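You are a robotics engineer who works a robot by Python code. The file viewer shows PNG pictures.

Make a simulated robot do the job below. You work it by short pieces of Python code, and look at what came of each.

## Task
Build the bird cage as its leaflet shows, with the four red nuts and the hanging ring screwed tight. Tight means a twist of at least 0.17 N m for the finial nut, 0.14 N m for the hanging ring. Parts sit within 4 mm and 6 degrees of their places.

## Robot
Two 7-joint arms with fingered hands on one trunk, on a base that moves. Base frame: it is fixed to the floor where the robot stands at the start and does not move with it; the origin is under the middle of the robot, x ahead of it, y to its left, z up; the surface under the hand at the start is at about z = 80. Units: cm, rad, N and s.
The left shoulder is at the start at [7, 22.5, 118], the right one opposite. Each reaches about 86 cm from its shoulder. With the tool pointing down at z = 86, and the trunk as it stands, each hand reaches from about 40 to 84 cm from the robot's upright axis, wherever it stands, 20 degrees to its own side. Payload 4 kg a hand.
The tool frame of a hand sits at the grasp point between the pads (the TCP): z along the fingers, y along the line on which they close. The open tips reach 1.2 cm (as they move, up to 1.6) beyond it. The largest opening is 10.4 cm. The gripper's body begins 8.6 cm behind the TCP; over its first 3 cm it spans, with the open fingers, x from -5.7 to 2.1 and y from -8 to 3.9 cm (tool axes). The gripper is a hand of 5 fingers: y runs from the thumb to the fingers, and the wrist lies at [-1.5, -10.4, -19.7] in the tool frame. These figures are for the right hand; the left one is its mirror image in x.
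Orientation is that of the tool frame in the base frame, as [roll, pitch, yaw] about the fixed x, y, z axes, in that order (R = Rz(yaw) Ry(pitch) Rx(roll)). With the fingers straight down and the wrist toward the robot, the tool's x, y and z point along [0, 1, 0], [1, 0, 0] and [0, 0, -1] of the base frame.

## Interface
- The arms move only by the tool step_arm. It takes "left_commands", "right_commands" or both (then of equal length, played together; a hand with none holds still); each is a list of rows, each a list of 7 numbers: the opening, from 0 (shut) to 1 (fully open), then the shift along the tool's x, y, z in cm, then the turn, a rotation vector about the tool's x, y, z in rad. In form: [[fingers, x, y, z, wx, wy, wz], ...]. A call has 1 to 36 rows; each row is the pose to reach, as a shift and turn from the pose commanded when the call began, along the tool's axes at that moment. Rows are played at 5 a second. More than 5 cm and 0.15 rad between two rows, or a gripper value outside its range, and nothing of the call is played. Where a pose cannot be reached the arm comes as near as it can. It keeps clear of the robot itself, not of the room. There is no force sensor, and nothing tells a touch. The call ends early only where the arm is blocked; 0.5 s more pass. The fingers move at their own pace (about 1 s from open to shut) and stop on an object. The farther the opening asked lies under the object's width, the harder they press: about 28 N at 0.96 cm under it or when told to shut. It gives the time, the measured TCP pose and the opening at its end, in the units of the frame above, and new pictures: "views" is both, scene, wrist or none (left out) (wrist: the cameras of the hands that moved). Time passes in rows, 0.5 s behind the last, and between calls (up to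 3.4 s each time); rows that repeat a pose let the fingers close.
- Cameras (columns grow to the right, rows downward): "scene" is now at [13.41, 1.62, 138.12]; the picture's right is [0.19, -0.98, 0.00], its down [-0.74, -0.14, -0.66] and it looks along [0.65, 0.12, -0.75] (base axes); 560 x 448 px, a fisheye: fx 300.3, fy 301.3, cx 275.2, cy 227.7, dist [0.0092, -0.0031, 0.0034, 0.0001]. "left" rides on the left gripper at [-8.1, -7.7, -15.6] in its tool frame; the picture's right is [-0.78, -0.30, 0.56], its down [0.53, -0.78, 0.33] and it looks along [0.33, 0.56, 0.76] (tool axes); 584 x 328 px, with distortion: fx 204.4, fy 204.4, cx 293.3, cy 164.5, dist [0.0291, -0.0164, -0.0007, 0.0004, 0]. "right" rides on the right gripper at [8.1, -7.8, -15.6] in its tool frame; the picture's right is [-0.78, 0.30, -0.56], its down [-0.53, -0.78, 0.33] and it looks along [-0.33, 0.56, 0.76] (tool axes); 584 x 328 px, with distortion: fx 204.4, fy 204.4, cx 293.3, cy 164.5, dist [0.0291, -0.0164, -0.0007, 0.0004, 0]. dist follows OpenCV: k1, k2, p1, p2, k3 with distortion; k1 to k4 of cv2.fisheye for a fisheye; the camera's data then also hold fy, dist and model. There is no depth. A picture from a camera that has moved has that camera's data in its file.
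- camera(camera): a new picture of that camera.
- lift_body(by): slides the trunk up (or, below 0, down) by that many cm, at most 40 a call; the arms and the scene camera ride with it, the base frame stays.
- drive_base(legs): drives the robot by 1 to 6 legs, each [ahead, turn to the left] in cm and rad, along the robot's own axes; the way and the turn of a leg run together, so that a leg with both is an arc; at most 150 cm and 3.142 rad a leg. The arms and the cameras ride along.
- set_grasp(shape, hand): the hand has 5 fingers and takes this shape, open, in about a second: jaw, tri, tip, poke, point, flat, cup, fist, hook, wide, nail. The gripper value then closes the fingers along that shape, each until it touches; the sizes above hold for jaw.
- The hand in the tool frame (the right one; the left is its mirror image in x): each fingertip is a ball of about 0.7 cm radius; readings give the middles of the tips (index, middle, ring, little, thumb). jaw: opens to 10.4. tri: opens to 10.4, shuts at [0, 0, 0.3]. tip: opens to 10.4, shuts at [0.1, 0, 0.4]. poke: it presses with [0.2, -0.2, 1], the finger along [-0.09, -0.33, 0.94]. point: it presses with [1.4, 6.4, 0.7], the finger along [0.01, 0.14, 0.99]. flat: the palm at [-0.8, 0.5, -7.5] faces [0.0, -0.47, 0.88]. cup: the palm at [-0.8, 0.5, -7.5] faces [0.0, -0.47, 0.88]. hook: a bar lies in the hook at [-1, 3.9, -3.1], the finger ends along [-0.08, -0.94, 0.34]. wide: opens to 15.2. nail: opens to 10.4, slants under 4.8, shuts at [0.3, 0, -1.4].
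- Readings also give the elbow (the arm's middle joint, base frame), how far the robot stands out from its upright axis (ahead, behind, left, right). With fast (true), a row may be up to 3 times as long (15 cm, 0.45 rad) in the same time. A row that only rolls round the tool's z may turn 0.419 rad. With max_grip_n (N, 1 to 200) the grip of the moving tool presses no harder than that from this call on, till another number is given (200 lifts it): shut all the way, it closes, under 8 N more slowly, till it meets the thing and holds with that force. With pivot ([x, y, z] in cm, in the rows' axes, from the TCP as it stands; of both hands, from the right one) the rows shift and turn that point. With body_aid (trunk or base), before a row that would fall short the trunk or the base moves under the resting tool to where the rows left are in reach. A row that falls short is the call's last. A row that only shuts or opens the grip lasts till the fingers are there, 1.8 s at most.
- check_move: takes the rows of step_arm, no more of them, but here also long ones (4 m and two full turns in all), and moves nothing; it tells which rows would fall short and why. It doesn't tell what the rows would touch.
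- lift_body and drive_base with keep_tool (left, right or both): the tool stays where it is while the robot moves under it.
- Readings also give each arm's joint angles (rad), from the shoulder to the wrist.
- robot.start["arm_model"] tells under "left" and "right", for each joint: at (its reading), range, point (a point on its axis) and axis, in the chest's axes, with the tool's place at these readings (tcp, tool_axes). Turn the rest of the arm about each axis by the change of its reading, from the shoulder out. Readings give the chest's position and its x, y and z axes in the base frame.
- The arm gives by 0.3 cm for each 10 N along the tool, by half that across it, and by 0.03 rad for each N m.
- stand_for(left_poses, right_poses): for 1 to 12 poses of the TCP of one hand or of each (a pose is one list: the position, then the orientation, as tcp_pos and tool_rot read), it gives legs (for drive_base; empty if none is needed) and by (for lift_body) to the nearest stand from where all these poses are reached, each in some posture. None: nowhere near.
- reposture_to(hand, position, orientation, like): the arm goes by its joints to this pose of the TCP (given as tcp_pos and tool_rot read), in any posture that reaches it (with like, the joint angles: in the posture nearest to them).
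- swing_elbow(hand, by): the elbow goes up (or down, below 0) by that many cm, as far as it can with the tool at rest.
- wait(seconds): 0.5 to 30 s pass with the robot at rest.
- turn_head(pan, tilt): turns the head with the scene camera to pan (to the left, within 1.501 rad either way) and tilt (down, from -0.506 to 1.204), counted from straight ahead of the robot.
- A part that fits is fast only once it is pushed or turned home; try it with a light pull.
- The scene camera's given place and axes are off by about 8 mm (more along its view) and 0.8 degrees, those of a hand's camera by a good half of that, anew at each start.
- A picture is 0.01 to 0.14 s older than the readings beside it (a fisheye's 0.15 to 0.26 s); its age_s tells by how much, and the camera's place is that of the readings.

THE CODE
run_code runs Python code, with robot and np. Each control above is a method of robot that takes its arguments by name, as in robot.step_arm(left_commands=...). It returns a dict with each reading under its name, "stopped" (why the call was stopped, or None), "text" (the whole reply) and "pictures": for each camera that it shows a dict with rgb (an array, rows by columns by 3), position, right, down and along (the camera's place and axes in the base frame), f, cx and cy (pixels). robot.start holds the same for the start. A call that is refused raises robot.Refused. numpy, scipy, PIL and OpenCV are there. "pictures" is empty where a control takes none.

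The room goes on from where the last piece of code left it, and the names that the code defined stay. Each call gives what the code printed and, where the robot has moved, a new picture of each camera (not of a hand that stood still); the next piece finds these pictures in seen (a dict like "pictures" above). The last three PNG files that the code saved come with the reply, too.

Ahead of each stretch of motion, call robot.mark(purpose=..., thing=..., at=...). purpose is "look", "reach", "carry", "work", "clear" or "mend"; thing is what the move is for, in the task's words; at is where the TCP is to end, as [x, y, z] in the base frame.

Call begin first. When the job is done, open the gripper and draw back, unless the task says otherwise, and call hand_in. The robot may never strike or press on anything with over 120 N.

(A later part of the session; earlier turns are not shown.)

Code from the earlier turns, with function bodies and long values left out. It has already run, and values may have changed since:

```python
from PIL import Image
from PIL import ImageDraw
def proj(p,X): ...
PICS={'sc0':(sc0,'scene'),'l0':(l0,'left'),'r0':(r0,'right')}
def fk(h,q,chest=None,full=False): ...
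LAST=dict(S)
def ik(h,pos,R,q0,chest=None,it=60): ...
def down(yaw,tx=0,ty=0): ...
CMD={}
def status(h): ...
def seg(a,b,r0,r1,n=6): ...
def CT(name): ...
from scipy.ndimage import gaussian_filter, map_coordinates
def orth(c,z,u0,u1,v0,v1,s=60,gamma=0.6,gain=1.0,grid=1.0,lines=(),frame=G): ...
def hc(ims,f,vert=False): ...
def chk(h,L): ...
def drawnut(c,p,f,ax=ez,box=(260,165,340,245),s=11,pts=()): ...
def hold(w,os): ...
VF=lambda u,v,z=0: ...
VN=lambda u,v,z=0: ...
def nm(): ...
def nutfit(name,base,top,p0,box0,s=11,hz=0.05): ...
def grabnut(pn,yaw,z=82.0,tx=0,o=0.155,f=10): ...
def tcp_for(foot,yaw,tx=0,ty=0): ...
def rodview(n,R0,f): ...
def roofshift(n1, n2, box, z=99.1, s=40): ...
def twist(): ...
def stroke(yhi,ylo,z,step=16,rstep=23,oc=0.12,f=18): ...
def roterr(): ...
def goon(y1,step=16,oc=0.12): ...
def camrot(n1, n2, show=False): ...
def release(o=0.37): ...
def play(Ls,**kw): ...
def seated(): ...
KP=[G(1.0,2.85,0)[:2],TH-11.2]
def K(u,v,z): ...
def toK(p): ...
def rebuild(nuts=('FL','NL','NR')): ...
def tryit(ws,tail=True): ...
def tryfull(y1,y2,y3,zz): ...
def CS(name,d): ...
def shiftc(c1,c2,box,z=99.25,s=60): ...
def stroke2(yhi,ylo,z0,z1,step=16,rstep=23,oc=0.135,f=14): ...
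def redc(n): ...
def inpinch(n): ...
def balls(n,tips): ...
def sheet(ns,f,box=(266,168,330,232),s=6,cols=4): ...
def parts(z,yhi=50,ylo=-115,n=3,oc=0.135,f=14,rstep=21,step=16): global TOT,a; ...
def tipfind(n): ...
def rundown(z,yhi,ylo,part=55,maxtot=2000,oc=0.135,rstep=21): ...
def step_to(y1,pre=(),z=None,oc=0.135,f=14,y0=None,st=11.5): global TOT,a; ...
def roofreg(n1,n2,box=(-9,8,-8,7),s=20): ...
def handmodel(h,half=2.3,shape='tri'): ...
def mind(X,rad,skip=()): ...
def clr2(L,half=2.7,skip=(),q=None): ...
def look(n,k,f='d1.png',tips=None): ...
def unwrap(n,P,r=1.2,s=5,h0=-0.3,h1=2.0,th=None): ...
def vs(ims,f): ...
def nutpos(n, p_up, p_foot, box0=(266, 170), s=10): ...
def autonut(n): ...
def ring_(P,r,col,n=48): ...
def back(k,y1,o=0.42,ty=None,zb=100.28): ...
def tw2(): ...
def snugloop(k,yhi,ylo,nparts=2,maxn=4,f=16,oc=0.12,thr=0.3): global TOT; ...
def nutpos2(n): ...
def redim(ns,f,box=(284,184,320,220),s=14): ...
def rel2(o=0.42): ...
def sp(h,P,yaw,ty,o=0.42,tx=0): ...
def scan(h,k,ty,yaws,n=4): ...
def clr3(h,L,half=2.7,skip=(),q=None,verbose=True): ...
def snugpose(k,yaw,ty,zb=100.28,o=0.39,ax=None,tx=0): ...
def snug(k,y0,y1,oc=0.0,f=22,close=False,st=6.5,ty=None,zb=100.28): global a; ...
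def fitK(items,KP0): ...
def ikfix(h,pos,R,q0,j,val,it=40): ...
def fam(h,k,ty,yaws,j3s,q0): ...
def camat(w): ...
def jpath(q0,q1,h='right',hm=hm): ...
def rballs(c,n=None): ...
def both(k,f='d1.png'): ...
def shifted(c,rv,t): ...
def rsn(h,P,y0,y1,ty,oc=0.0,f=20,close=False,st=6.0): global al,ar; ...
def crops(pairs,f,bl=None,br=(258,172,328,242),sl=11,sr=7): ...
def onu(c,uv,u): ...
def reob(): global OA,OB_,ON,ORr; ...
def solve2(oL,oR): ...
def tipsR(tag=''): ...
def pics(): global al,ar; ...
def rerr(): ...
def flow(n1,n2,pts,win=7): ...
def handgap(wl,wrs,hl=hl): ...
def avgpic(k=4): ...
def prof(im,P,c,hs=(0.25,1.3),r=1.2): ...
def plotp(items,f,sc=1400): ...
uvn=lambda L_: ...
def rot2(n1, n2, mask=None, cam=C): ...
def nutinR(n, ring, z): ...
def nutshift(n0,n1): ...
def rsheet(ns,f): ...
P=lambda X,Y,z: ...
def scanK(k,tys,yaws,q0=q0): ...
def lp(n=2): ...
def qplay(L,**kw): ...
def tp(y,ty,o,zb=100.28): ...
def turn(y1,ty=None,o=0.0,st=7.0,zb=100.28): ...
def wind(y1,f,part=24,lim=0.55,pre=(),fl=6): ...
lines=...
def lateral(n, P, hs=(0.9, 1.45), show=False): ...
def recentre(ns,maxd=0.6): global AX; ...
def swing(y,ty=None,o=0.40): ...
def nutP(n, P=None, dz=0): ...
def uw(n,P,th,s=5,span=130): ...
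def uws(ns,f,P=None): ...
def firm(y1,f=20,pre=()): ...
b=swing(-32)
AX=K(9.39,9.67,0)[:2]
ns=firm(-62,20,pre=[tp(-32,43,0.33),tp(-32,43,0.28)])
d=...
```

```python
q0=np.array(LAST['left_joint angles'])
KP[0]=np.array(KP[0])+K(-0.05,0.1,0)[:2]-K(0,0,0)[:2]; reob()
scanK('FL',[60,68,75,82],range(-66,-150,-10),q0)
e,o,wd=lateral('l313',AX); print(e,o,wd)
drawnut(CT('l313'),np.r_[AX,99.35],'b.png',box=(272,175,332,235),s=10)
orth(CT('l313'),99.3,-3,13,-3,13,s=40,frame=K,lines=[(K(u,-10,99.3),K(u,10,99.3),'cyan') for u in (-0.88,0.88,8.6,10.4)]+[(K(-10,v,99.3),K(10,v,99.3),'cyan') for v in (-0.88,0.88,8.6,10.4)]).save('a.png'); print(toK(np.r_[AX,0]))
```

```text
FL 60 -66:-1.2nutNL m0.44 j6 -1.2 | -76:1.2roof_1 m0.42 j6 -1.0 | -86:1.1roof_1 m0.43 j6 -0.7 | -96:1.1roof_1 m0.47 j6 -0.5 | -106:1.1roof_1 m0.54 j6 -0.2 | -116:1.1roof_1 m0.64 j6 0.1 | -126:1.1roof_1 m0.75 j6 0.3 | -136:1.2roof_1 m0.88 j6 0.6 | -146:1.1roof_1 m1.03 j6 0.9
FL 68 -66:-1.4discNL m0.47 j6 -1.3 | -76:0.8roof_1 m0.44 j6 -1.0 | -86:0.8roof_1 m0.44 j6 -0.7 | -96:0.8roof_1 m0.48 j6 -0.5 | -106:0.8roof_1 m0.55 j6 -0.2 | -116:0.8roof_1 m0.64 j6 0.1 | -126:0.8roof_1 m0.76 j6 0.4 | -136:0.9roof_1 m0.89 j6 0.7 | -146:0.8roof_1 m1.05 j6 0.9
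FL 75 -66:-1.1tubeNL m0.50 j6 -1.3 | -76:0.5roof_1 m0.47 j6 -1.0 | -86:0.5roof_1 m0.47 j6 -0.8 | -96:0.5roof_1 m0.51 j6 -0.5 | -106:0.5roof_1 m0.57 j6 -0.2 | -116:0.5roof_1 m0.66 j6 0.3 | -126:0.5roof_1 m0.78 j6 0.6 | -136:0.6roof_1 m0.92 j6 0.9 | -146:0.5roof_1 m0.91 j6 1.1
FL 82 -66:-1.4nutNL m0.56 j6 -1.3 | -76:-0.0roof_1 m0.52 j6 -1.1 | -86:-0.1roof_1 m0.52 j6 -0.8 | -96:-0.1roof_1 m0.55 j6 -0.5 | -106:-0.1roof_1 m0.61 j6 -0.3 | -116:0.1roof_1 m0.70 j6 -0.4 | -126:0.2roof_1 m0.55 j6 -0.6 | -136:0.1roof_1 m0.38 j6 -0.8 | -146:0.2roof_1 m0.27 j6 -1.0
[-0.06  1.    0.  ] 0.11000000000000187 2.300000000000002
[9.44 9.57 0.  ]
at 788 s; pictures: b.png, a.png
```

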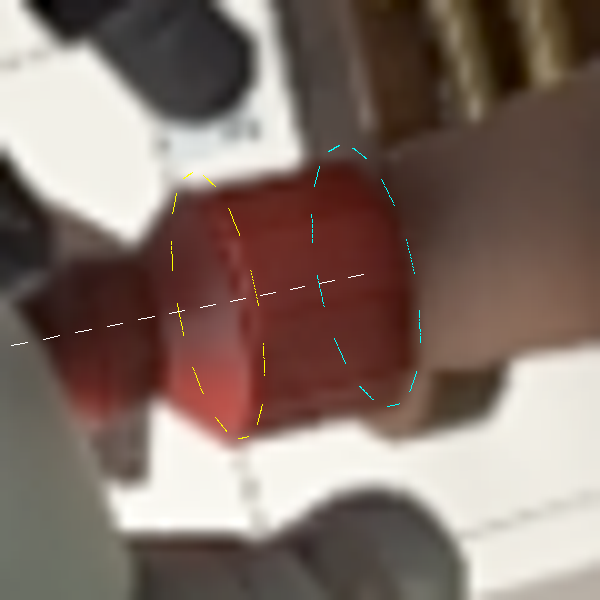

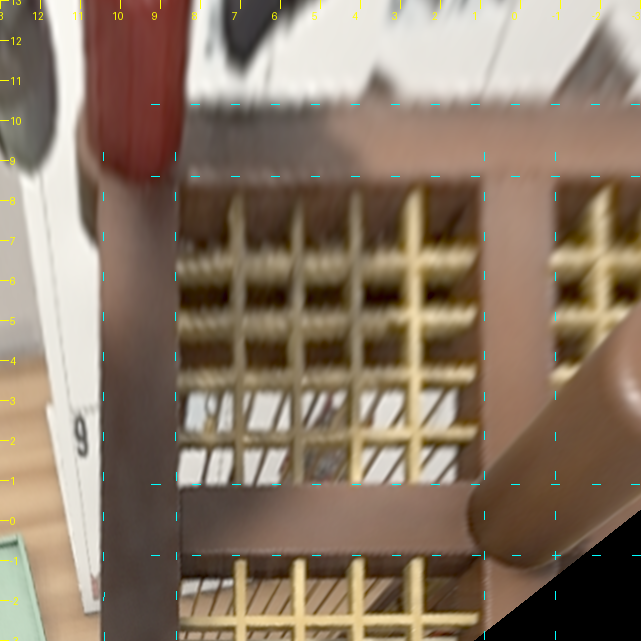

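```python
AX=K(9.5,9.62,0)[:2]
def trace(L,q=None,every=2):
    q=np.array(LAST['left_joint angles']) if q is None else q; hm=handmodel('left',2.7,'tip'); h_=hm[hm[:,2]<-1.0]
    for i,w in enumerate(L):
        R=down(*w[3:6]); q1,e,er,mg=ik('left',w[:3],R,q,it=15); dq=np.abs(q1-q).max(); q=q1
        pts=fk('left',q,None,True)[2]; arm=np.array(seg(pts[3],pts[5],4.8,3.4,10)); d,n,j=mind(np.r_[h_[:,:3]@R.T+w[:3],arm[:,:3]],np.r_[h_[:,3],arm[:,3]],())
        if i%every==0 or i==len(L)-1: print(w[3:6].round(0),q.round(2),'dq %.2f mg %.2f e %.2f'%(dq,mg,e),'clr %.1f'%d,n,'elb',pts[3].round(0))
    return q
def path(keys,o=0.4,st=8.0,zb=100.28):
    L=[]; y,t=CMD['left'][3],CMD['left'][5]
    for y1,t1 in keys:
        n=int(np.ceil(np.hypot(y1-y,t1-t)/st-1e-6)); L+=[tp(y+(y1-y)*(i+1)/n,t+(t1-t)*(i+1)/n,o,zb) for i in range(n)]; y,t=y1,t1
    return L
print(LAST['left_joint angles'])
trace(path([(-76,50),(-78,68),(-190,68)]))
print(); trace(path([(-140,43),(-140,68),(-190,68)]))
```

```text
[1.251, 0.88, -1.71, 2.059, 0.213, -1.129, 0.55]
[-69.   0.  46.] [ 1.19  0.93 -1.68  2.08  0.13 -1.02  0.45] dq 0.10 mg 0.44 e 0.00 clr 1.4 nutNL elb [ 52.  36. 123.]
[-77.   0.  56.] [ 1.04  0.97 -1.6   2.09 -0.1  -0.94  0.36] dq 0.16 mg 0.42 e 0.00 clr 1.3 roof_13 elb [ 50.  37. 121.]
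[-78.   0.  68.] [ 0.87  0.95 -1.53  2.08 -0.42 -0.99  0.34] dq 0.16 mg 0.44 e 0.00 clr 0.8 roof_13 elb [ 48.  37. 118.]
[-94.   0.  68.] [ 0.84  1.09 -1.47  2.04 -0.51 -0.56  0.37] dq 0.22 mg 0.47 e 0.00 clr 0.8 roof_13 elb [ 46.  41. 120.]
[-110.    0.   68.] [ 0.69  1.15 -1.24  1.93 -0.76 -0.08  0.52] dq 0.25 mg 0.58 e 0.00 clr 0.8 roof_14 elb [ 44.  42. 120.]
[-126.    0.   68.] [ 0.43  1.06 -0.8   1.76 -0.82  0.46  0.42] dq 0.25 mg 0.76 e 0.00 clr 0.8 roof_15 elb [ 42.  42. 116.]
[-142.    0.   68.] [ 0.53  0.97 -0.78  1.53 -0.77  0.9   0.27] dq 0.21 mg 0.98 e 0.00 clr 0.8 roof_16 elb [ 44.  39. 115.]
[-158.    0.   68.] [ 0.71  0.86 -0.85  1.25 -0.77  1.3   0.15] dq 0.20 mg 0.71 e 0.00 clr 1.1 roof_16 elb [ 47.  36. 115.]
[-174.    0.   68.] [ 0.92  0.72 -1.01  0.91 -0.77  1.66 -0.01] dq 0.18 mg 0.34 e 0.00 clr 1.7 roof_16 elb [ 52.  31. 117.]
[-190.    0.   68.] [ 1.16  0.44 -1.31  0.34 -0.76  2.   -0.33] dq 0.35 mg 0.01 e 1.23 clr 2.3 nutFL elb [ 56.  21. 120.]

[-70.   0.  43.] [ 1.22  0.95 -1.67  2.07  0.22 -0.97  0.43] dq 0.16 mg 0.45 e 0.00 clr 1.8 roof_13 elb [ 51.  36. 124.]
[-85.   0.  43.] [ 1.2   1.06 -1.64  2.04  0.37 -0.63  0.11] dq 0.17 mg 0.48 e 0.00 clr 1.8 roof_13 elb [ 49.  39. 125.]
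[-101.    0.   43.] [ 1.34  1.11 -1.8   1.95  0.82 -0.31 -0.43] dq 0.32 mg 0.57 e 0.00 clr 1.8 roof_14 elb [ 49.  40. 127.]
[-117.    0.   43.] [ 1.31  1.11 -1.72  1.81  1.98 -0.36 -1.74] dq 0.69 mg 0.70 e 0.00 clr 1.8 roof_14 elb [ 49.  40. 127.]
[-132.    0.   43.] [ 1.01  1.05 -1.28  1.64  2.14 -0.77 -2.14] dq 0.20 mg 0.72 e 0.00 clr 1.8 roof_15 elb [ 48.  39. 122.]
[-140.    0.   49.] [ 0.77  0.99 -0.97  1.56  2.13 -0.95 -2.36] dq 0.17 mg 0.64 e 0.00 clr 1.6 roof_16 elb [ 47.  39. 118.]
[-140.    0.   62.] [ 0.44  0.89 -0.56  1.57  2.08 -0.98 -2.57] dq 0.21 mg 0.43 e 0.00 clr 1.1 roof_16 elb [ 43.  38. 113.]
[-147.    0.   68.] [ 0.36  0.69 -0.28  1.45  1.96 -1.29 -2.71] dq 0.23 mg 0.29 e 0.00 clr 0.8 roof_16 elb [ 42.  34. 108.]
[-161.    0.   68.] [ 0.54  0.59 -0.27  1.19  1.91 -1.64 -2.85] dq 0.16 mg 0.15 e 0.00 clr 1.2 roof_16 elb [ 46.  30. 109.]
[-176.    0.   68.] [ 0.76  0.51 -0.38  0.87  1.87 -1.92 -2.99] dq 0.17 mg 0.01 e 0.19 clr 1.8 roof_16 elb [ 50.  26. 112.]
[-190.    0.   68.] [ 1.05  0.39 -0.64  0.36  1.83 -2.   -2.99] dq 0.31 mg 0.01 e 2.94 clr 2.3 nutFL elb [ 55.  20. 117.]
at 788 s; pictures: none, as the robot has not moved
```

```python
L=path([(-75,48),(-79,68)],o=0.38,zb=100.35)
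robot.mark(purpose='reach',thing='far-left red nut',at=[round(float(x),1) for x in L[-1][:3]])
qplay(L); b=lp(6)[0]; status('left')
print(lateral(b,AX))
drawnut(CT(b),np.r_[AX,99.35],'b.png',box=(266,172,336,242),s=12)
```

```text
l314 t 789.2 yaw -79.0 [[-0.01, 2.74, 0.36], [-0.01, -2.86, 0.32]] gap 5.6 tw (0.0, 0.04)
left t 789.2 cmd [ 71.22   1.11 100.53 -79.     0.    68.     0.38] | err [ 0.06 -0.15  0.05] rot [ 0.02 -0.18 -0.32] open 3.83 q [ 1.08  0.95 -1.77  2.08 -0.43 -1.02  0.47] elb [50.55, 36.48, 121.18]
(array([ 0.21,  0.98, -0.  ]), np.float64(0.11000000000000187), np.float64(2.260000000000002))
at 789 s; pictures: scene, left, b.png
```

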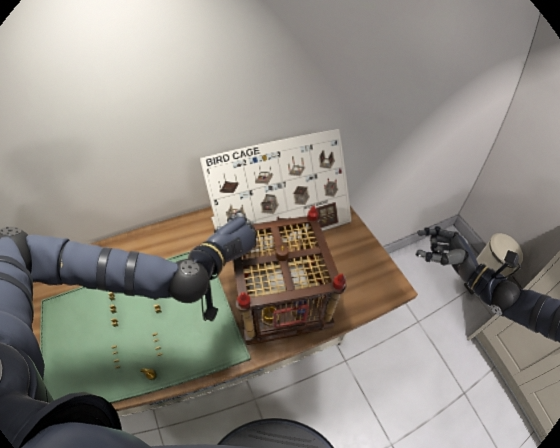

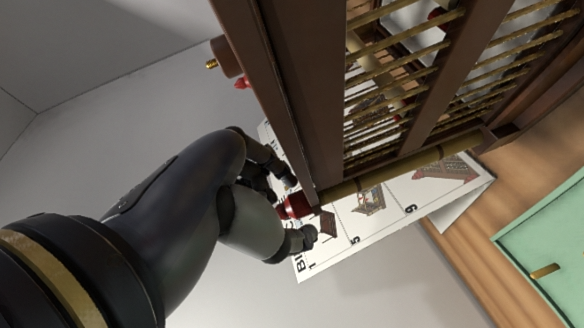

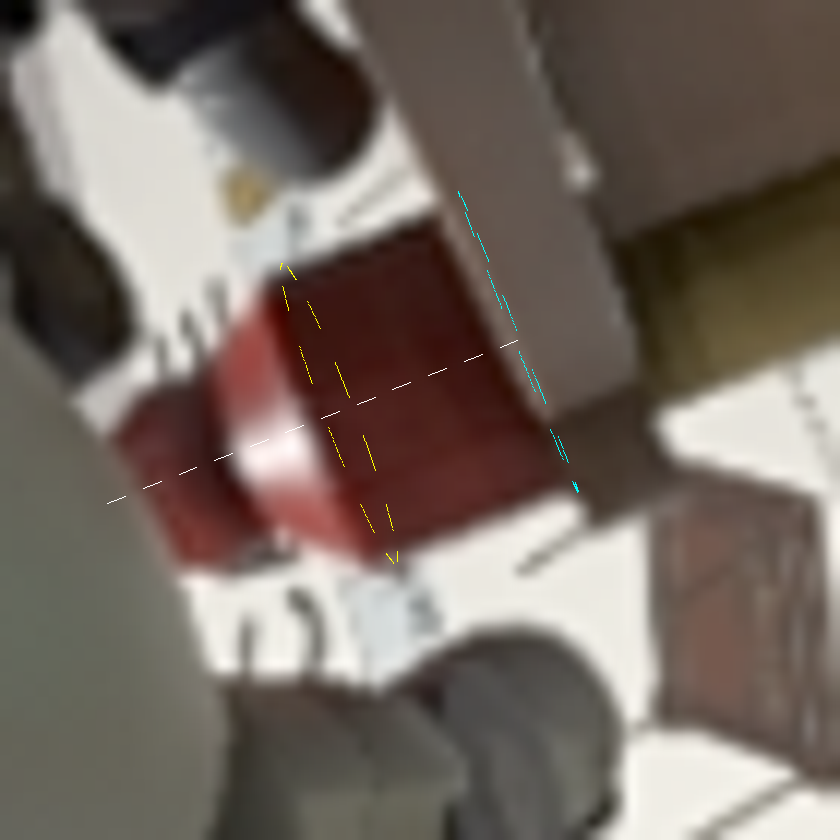

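```python
def level(ys,f=14,pre=(),zb=100.35,n=2,gmin=2.85):
    ns=[]; qplay(list(pre)+hold(pre[-1] if len(pre) else CMD['left'],[0.0]),max_grip_n=6); a,g,d=lp(n); ns.append(a)
    if g>3.2:
        for y in ys:
            qplay(turn(y,st=6.8,zb=zb),max_grip_n=f); a,g,d=lp(n); ns.append(a)
            if g<gmin: print('drifts'); break
    else: print('pinch off centre')
    qplay(hold(CMD['left'],[0.38])); a,g,d=lp(8); ns.append(a); return ns
b=lp(12)[0]
robot.mark(purpose='work',thing='far-left red nut',at=[round(float(x),1) for x in tp(-106,68,0)[:3]])
ns=level([-97,-106],14,pre=[tp(-79,68,0.28,100.35)]); status('left')
sheet([b]+ns,'a.png',cols=5,s=6); redim([b]+ns,'b.png',box=(280,186,316,222),s=10)
```

```text
l315 t 789.2 yaw -79.0 [[-0.01, 2.74, 0.36], [-0.01, -2.86, 0.32]] gap 5.6 tw (0.0, 0.04)
    l316 t 790.5 yaw -79.0 [[-0.08, 1.65, 0.35], [0.02, -1.64, 0.29]] gap 3.29 tw (-0.1, 0.06)
    l317 t 791.6 yaw -97.0 [[-0.08, 1.69, 0.4], [-0.18, -1.59, 0.24]] gap 3.29 tw (0.1, 0.16)
    l318 t 792.5 yaw -106.0 [[0.06, 1.57, 0.32], [-0.16, -1.58, 0.28]] gap 3.16 tw (0.22, 0.04)
    l319 t 794.0 yaw -106.0 [[-0.01, 2.73, 0.39], [0.04, -2.77, 0.18]] gap 5.5 tw (-0.05, 0.21)
left t 794.0 cmd [  71.23    1.25  100.53 -106.      0.     68.      0.38] | err [ 0.14 -0.16  0.04] rot [ 0.22 -0.2  -0.06] open 4.03 q [ 1.04  1.15 -1.67  1.97 -0.9  -0.29  0.77] elb [46.31, 41.62, 123.64]
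at 794 s; pictures: scene, left, a.png, b.png
```

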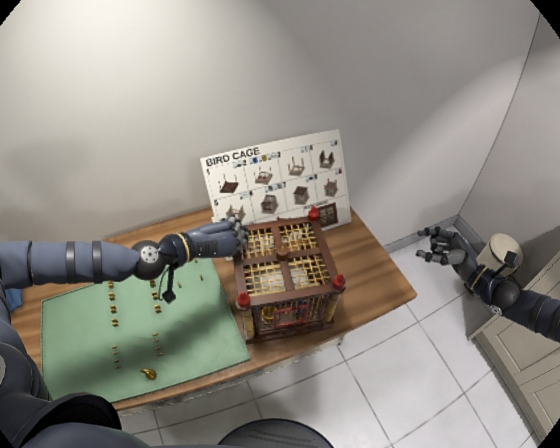

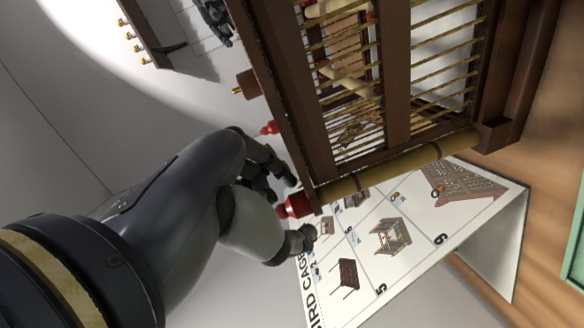

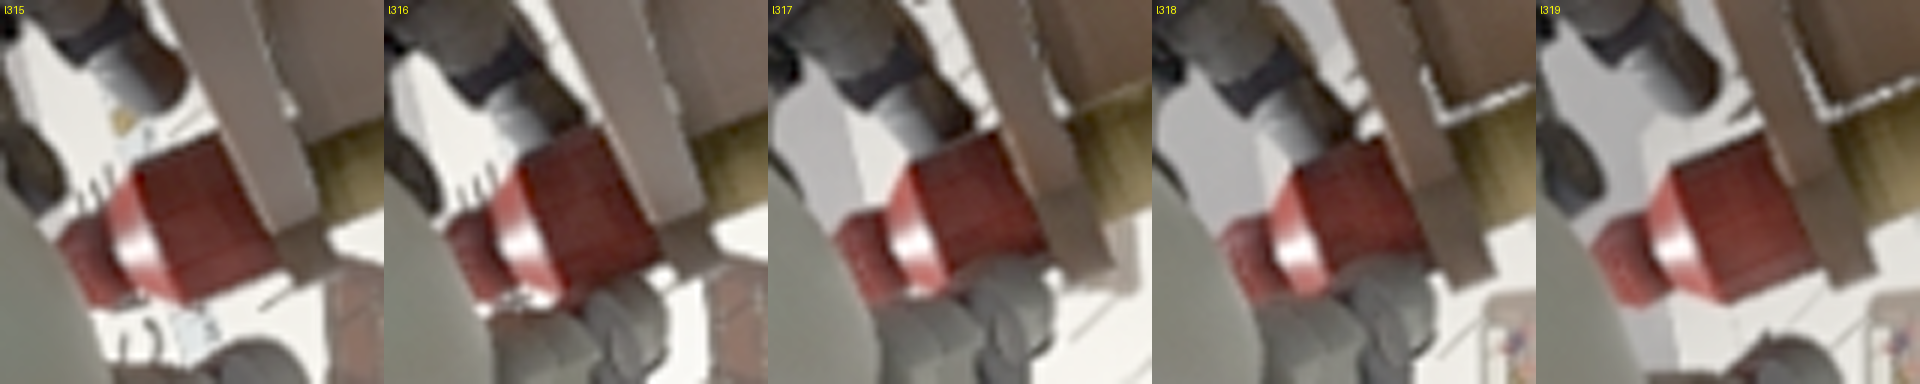

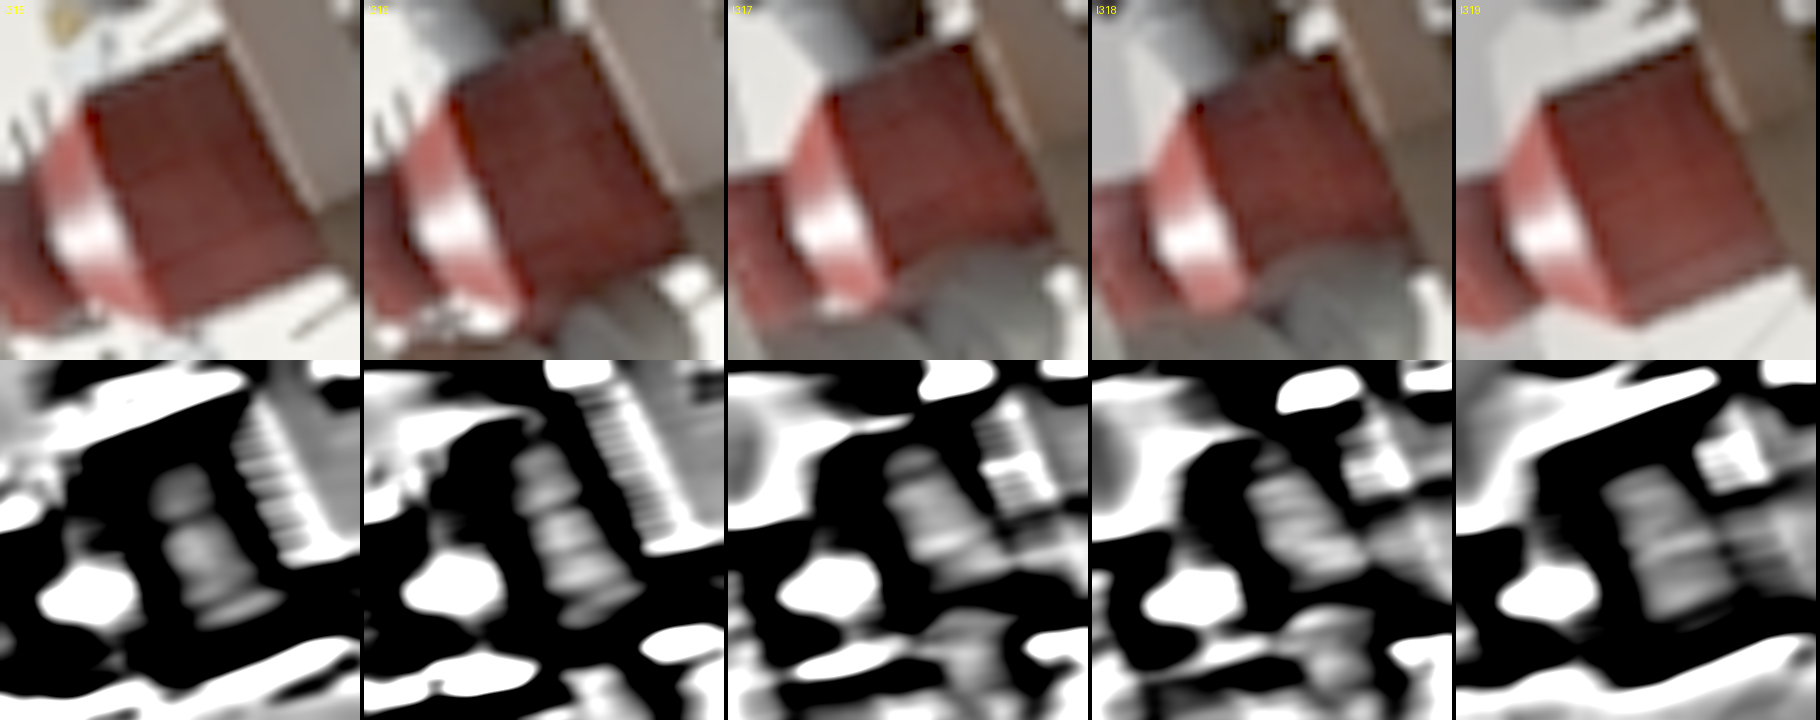

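```python
from scipy.ndimage import gaussian_filter1d as gf
def strip(n,P=None,hs=(0.45,1.4),dz=0.0,w=1.9):
    P=AX if P is None else P
    c=CT(n); d=np.r_[P[:2],0]-np.r_[c['position'][:2],0]; D=np.linalg.norm(d); d/=D; e=np.cross([0,0,1],d)
    ss=np.arange(-w,w,0.01); H=np.arange(2.6,-0.6,-0.01); Sg,Hg=np.meshgrid(ss,H); X=np.r_[P[:2],99.35+dz]-Sg.ravel()[:,None]*e+Hg.ravel()[:,None]*np.array([0,0,1.]); uv=proj(c,X)
    im=np.stack([map_coordinates(c['rgb'][...,k].astype(float),[uv[:,1],uv[:,0]],order=3) for k in range(3)],-1).reshape(Sg.shape+(3,))
    band=im[(H>hs[0])&(H<hs[1])].mean(0); g=band.sum(1); m=np.median(g[np.abs(ss)<0.7]); hp=(g-gf(np.clip(g,0.6*m,1.4*m),14))/m
    A=np.clip(im/m*1.1,0,1)**0.8; B=np.ones((150,len(ss),3)); I=Image.fromarray((np.vstack([A,B])*255).astype(np.uint8)); Dr=ImageDraw.Draw(I)
    for t in np.arange(-1.5,1.6,0.5): x=(t+w)*100; Dr.line([(x,320),(x,470)],fill=(200,200,200)); Dr.text((x-6,322),'%g'%t,fill='black')
    Dr.line([(i,395-np.clip(v*900,-70,70)) for i,v in enumerate(hp)],fill='red',width=2); Dr.text((3,3),n+' %d'%PICS[n][0]['cmd']['left'][3],fill='blue'); return I
def strips(ns,f,**k): hc([strip(n,**k) for n in ns],f)
strips(['l315','l316','l317','l318','l319'],'a.png',dz=0.1)
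strips(['l310','l311','l312','l313'],'b.png',hs=(0.2,1.0))
```

```text
at 794 s; pictures: a.png, b.png
```

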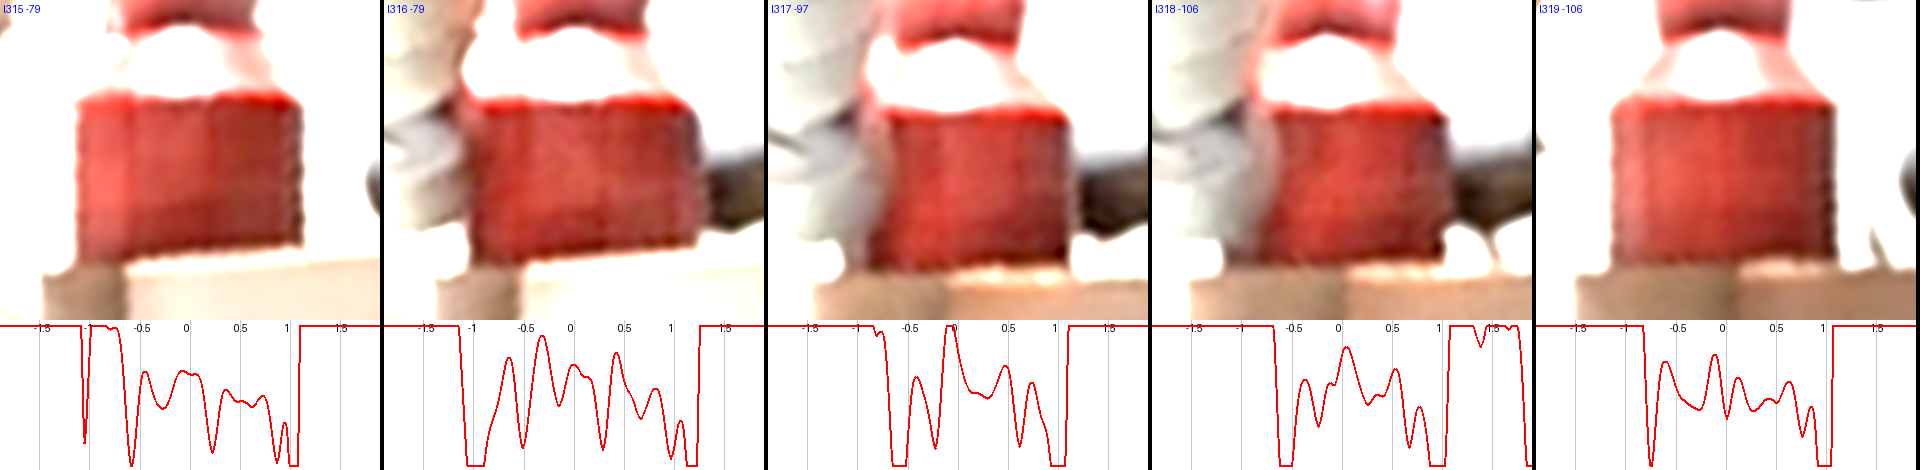

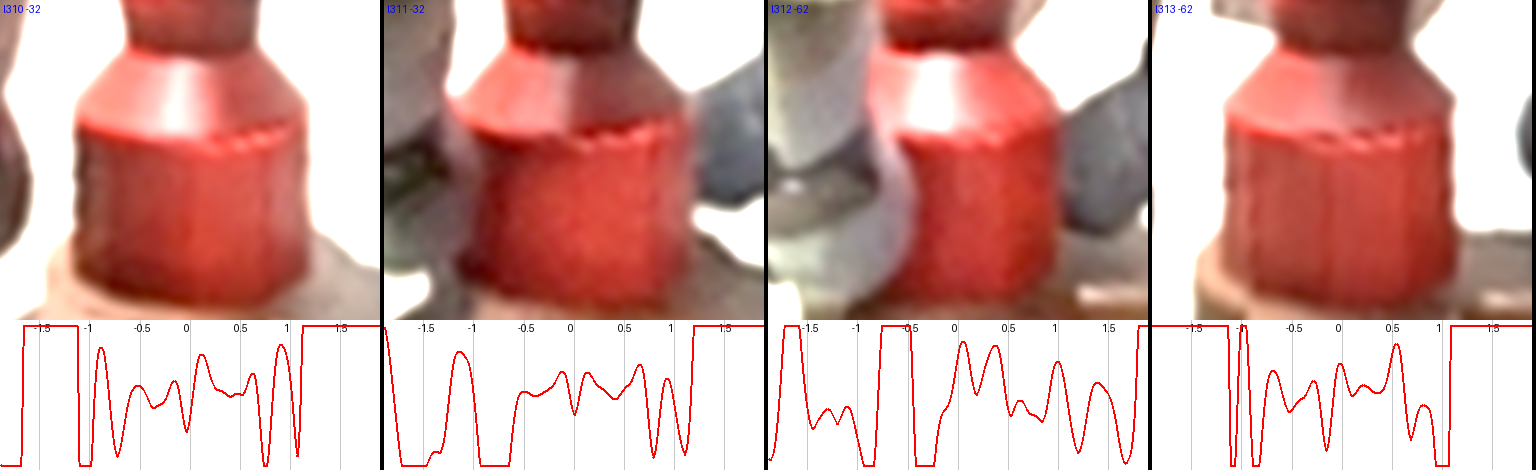

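```python
def phi(n,P=None):
    P=AX if P is None else P; d=CT(n)['position'][:2]-P[:2]; return np.degrees(np.arctan2(d[1],d[0]))%360
N=['l297','l302','l304','l309','l310']
print([(n,phi(n).round(1)) for n in N+['l313','l315','l317','l319']])
strips(N,'a.png',hs=(0.2,1.0))
strips(['l298','l299','l300','l306','l307'],'b.png',hs=(0.2,1.0))
```

```text
[('l297', np.float64(214.8)), ('l302', np.float64(141.5)), ('l304', np.float64(214.4)), ('l309', np.float64(141.3)), ('l310', np.float64(214.9)), ('l313', np.float64(183.8)), ('l315', np.float64(168.0)), ('l317', np.float64(150.0)), ('l319', np.float64(141.0))]
at 794 s; pictures: a.png, b.png
```

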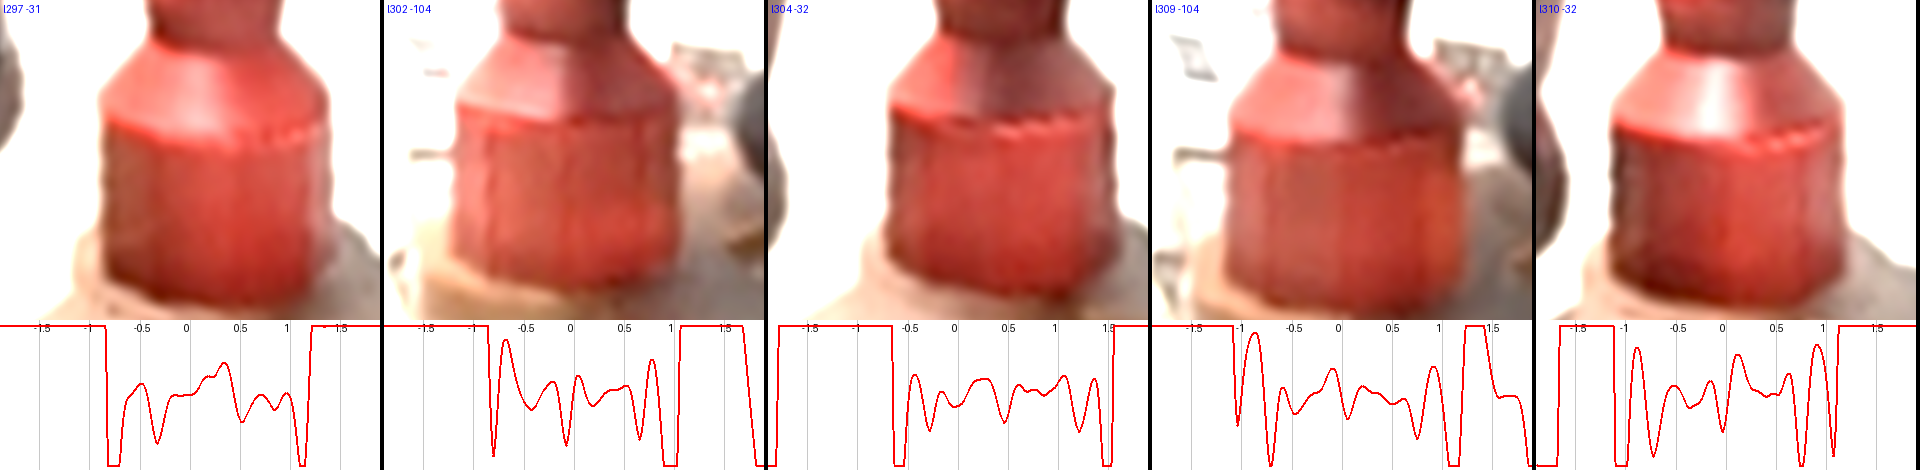

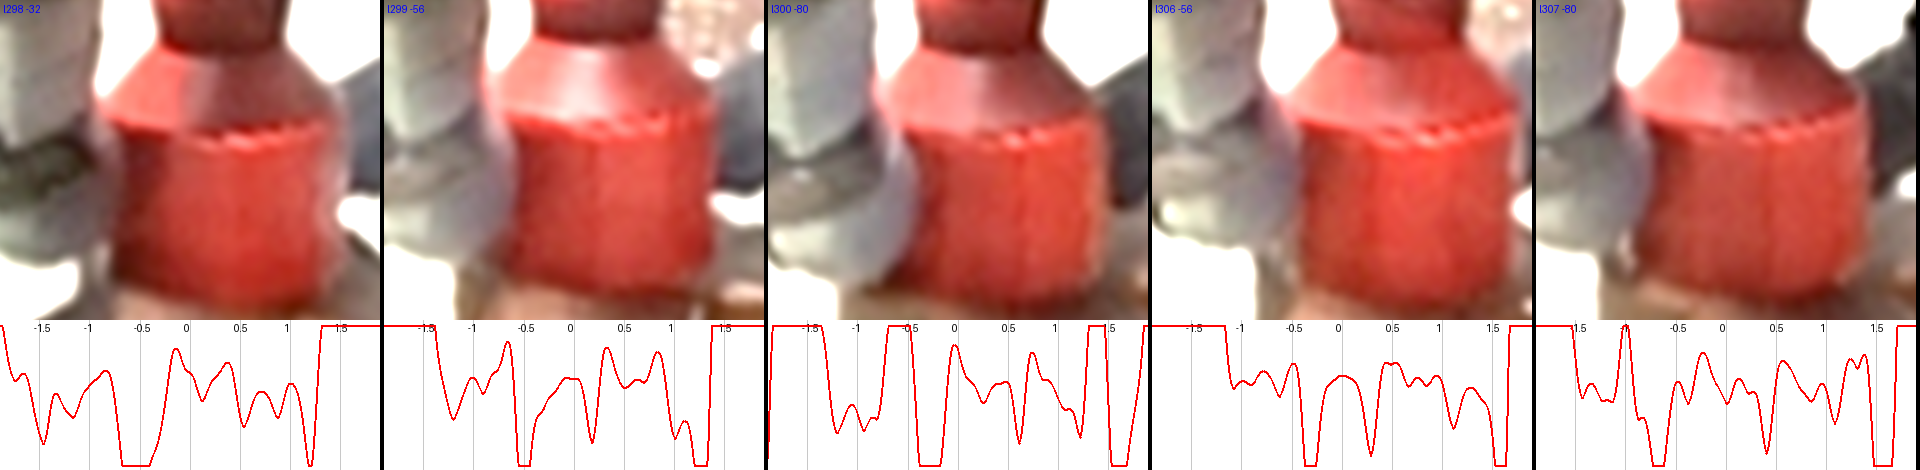

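```python
e,o,wd=lateral('l319',AX); print(e,o,wd)
robot.mark(purpose='work',thing='far-left red nut',at=[round(float(x),1) for x in tp(-107,68,0)[:3]])
qplay(turn(-78,o=0.38,st=8.3,zb=100.35)+[tp(-78,68,0.28,100.35),tp(-78,68,0.0,100.35)],max_grip_n=6); n0,g,d=lp(2)
ns=[n0]
if g>3.15:
    qplay([tp(-79,68,0,100.35),tp(-104.3,68,0,100.35),tp(-108,68,0,100.35)],max_grip_n=14,fast=True)
    for i in range(3): ns.append(lp(1)[0])
qplay(hold(CMD['left'],[0.38])); ns.append(lp(10)[0]); status('left')
strips(ns,'a.png',dz=0.1); print([(n,phi(n).round(1),PICS[n][0].get('age_s')) for n in ns])
sheet(ns,'b.png',cols=5,s=6)
```

```text
[ 0.63  0.78 -0.  ] 0.17000000000000193 2.060000000000002
    l320 t 797.1 yaw -78.0 [[-0.08, 1.77, 0.34], [0.01, -1.75, 0.21]] gap 3.52 tw (-0.09, 0.13)
    l321 t 798.3 yaw -108.0 [[-0.12, 1.6, 0.36], [-0.21, -1.35, 0.19]] gap 2.96 tw (0.09, 0.17)
    l322 t 798.3 yaw -108.0 [[-0.12, 1.6, 0.36], [-0.21, -1.35, 0.19]] gap 2.96 tw (0.09, 0.17)
    l323 t 798.3 yaw -108.0 [[-0.12, 1.6, 0.36], [-0.21, -1.35, 0.19]] gap 2.96 tw (0.09, 0.17)
    l324 t 799.8 yaw -108.0 [[0.05, 2.66, 0.47], [-0.04, -2.74, 0.36]] gap 5.4 tw (0.09, 0.11)
left t 799.8 cmd [  71.23    1.26  100.53 -108.      0.     68.      0.38] | err [ 0.07 -0.09  0.07] rot [-0.03 -0.12 -0.3 ] open 4.01 q [ 1.04  1.16 -1.67  1.95 -1.04 -0.24  0.91] elb [46.39, 41.72, 123.43]
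[('l320', np.float64(169.0), 0.026), ('l321', np.float64(139.0), 0.041), ('l322', np.float64(139.0), 0.041), ('l323', np.float64(139.0), 0.041), ('l324', np.float64(139.0), 0.038)]
at 800 s; pictures: scene, a.png, b.png
```

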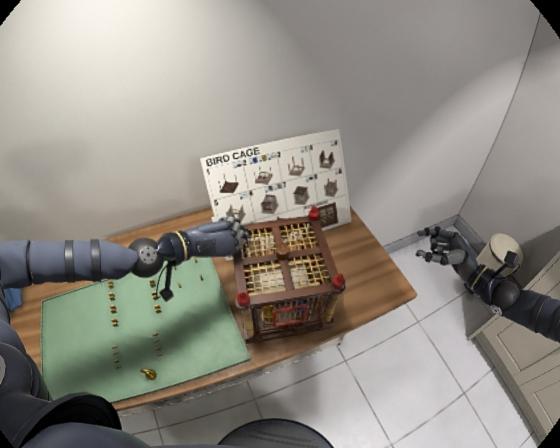

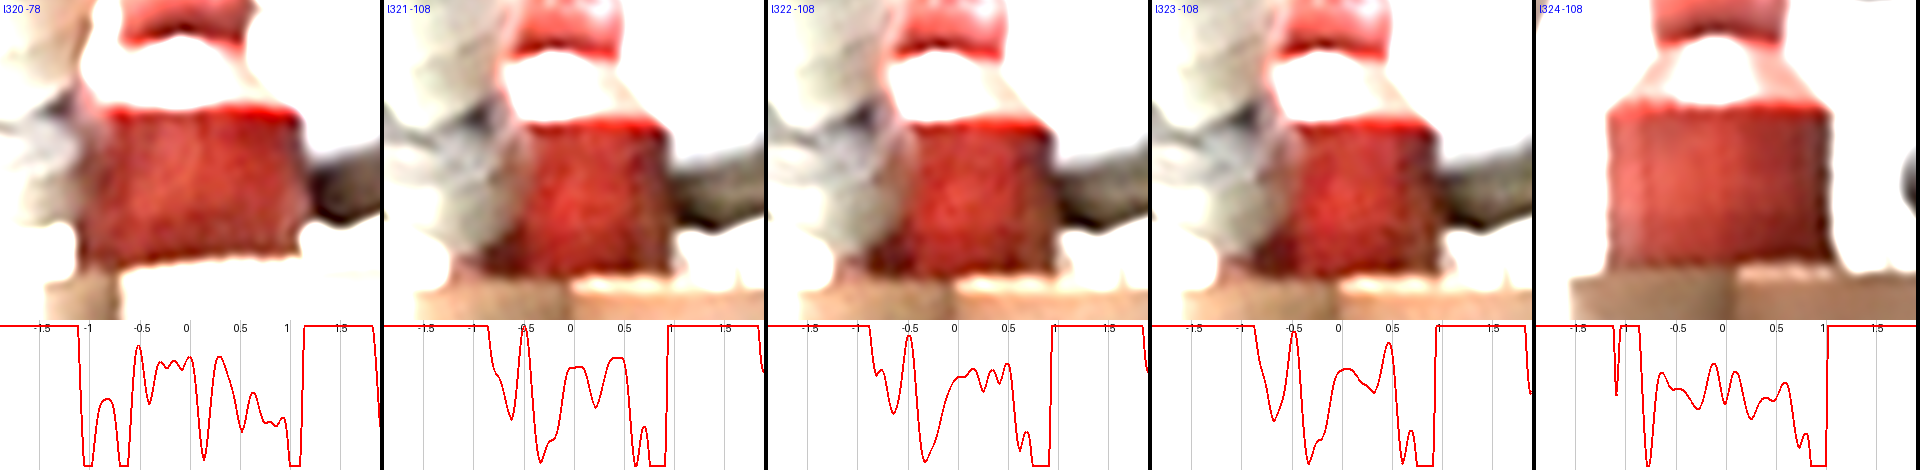

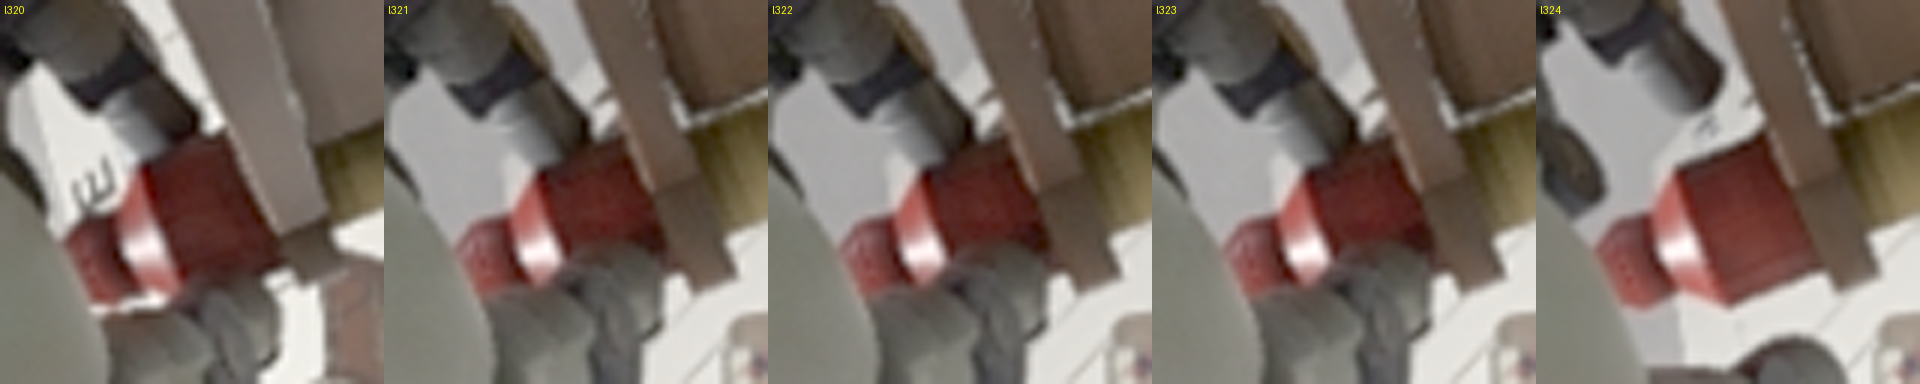

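```python
FWD=0.1
def tp(y,ty,o,zb=100.28): return sp('left',np.r_[AX+FWD*np.array([-np.sin(np.radians(y)),np.cos(np.radians(y))]),zb],y,ty,o)
AX=AX+0.06*np.array([0.65,0.76])
L=turn(-92,72,o=0.38,st=8.1,zb=100.4); L2=[tp(y,72,0,100.4) for y in np.arange(-98,-129,-6)]
trace(L+L2,every=1); chk('left',L+L2)
robot.mark(purpose='work',thing='far-left red nut',at=[round(float(x),1) for x in L2[-1][:3]])
ns=level([-110,-128],14,pre=L+[tp(-92,72,0.28,100.4)],zb=100.4,gmin=2.8); status('left')
strips(ns,'a.png',dz=0.1); print([(n,phi(n).round(1)) for n in ns])
sheet(ns,'b.png',cols=5,s=6)
```

```text
[-100.    0.   70.] [ 1.05  1.12 -1.73  2.   -0.79 -0.47  0.67] dq 0.26 mg 0.51 e 0.00 clr 0.9 roof_14 elb [ 47.  41. 123.]
[-92.   0.  72.] [ 0.99  1.06 -1.69  2.04 -0.67 -0.69  0.53] dq 0.22 mg 0.48 e 0.00 clr 0.7 roof_13 elb [ 48.  40. 121.]
[-98.   0.  72.] [ 0.94  1.11 -1.62  2.01 -0.78 -0.52  0.59] dq 0.17 mg 0.51 e 0.00 clr 0.8 roof_13 elb [ 46.  41. 121.]
[-104.    0.   72.] [ 0.87  1.14 -1.52  1.97 -0.95 -0.34  0.72] dq 0.17 mg 0.55 e 0.00 clr 0.7 roof_14 elb [ 45.  42. 121.]
[-110.    0.   72.] [ 0.69  1.14 -1.28  1.92 -1.35 -0.14  1.05] dq 0.40 mg 0.60 e 0.00 clr 0.7 roof_14 elb [ 44.  42. 120.]
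[-116.    0.   72.] [ 1.    1.17 -1.63  1.86 -2.06 -0.24  1.83] dq 0.77 mg 0.66 e 0.00 clr 0.8 roof_14 elb [ 46.  42. 123.]
[-122.    0.   72.] [ 1.28  1.14 -1.96  1.79 -2.29 -0.38  2.11] dq 0.33 mg 0.57 e 0.00 clr 0.7 roof_15 elb [ 48.  41. 126.]
[-128.    0.   72.] [ 1.44  1.09 -2.17  1.71 -2.42 -0.52  2.27] dq 0.21 mg 0.40 e 0.00 clr 0.7 roof_15 elb [ 49.  40. 128.]
every row is in reach
left fingertips at the last pose, as now bent (base frame): [[70.1, -1.1, 100.4], [68.4, 4.2, 102.9], [68.1, 4.6, 104.7], [68.1, 5.0, 105.9], [73.4, 3.3, 100.5]]
    l325 t 802.5 yaw -92.0 [[-0.09, 1.8, 0.44], [-0.11, -1.48, 0.21]] gap 3.29 tw (0.02, 0.23)
    l326 t 803.8 yaw -110.0 [[-0.06, 1.72, 0.41], [-0.09, -1.43, 0.16]] gap 3.16 tw (0.03, 0.25)
    l327 t 805.1 yaw -128.0 [[-0.06, 0.88, 0.17], [-0.1, -1.16, 0.13]] gap 2.04 tw (0.04, 0.04)
drifts
    l328 t 806.6 yaw -128.0 [[-0.05, 2.65, 0.42], [-0.01, -2.77, 0.34]] gap 5.42 tw (-0.04, 0.08)
left t 806.6 cmd [  71.39    1.35  100.56 -128.      0.     72.      0.38] | err [ 0.08 -0.23  0.03] rot [ 0.02 -0.04 -0.19] open 4.17 q [ 1.42  1.09 -2.14  1.71 -2.45 -0.52  2.29] elb [49.27, 39.7, 127.95]
[('l325', np.float64(154.7)), ('l326', np.float64(136.7)), ('l327', np.float64(118.7)), ('l328', np.float64(118.7))]
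at 807 s; pictures: scene, left, a.png, b.png
```

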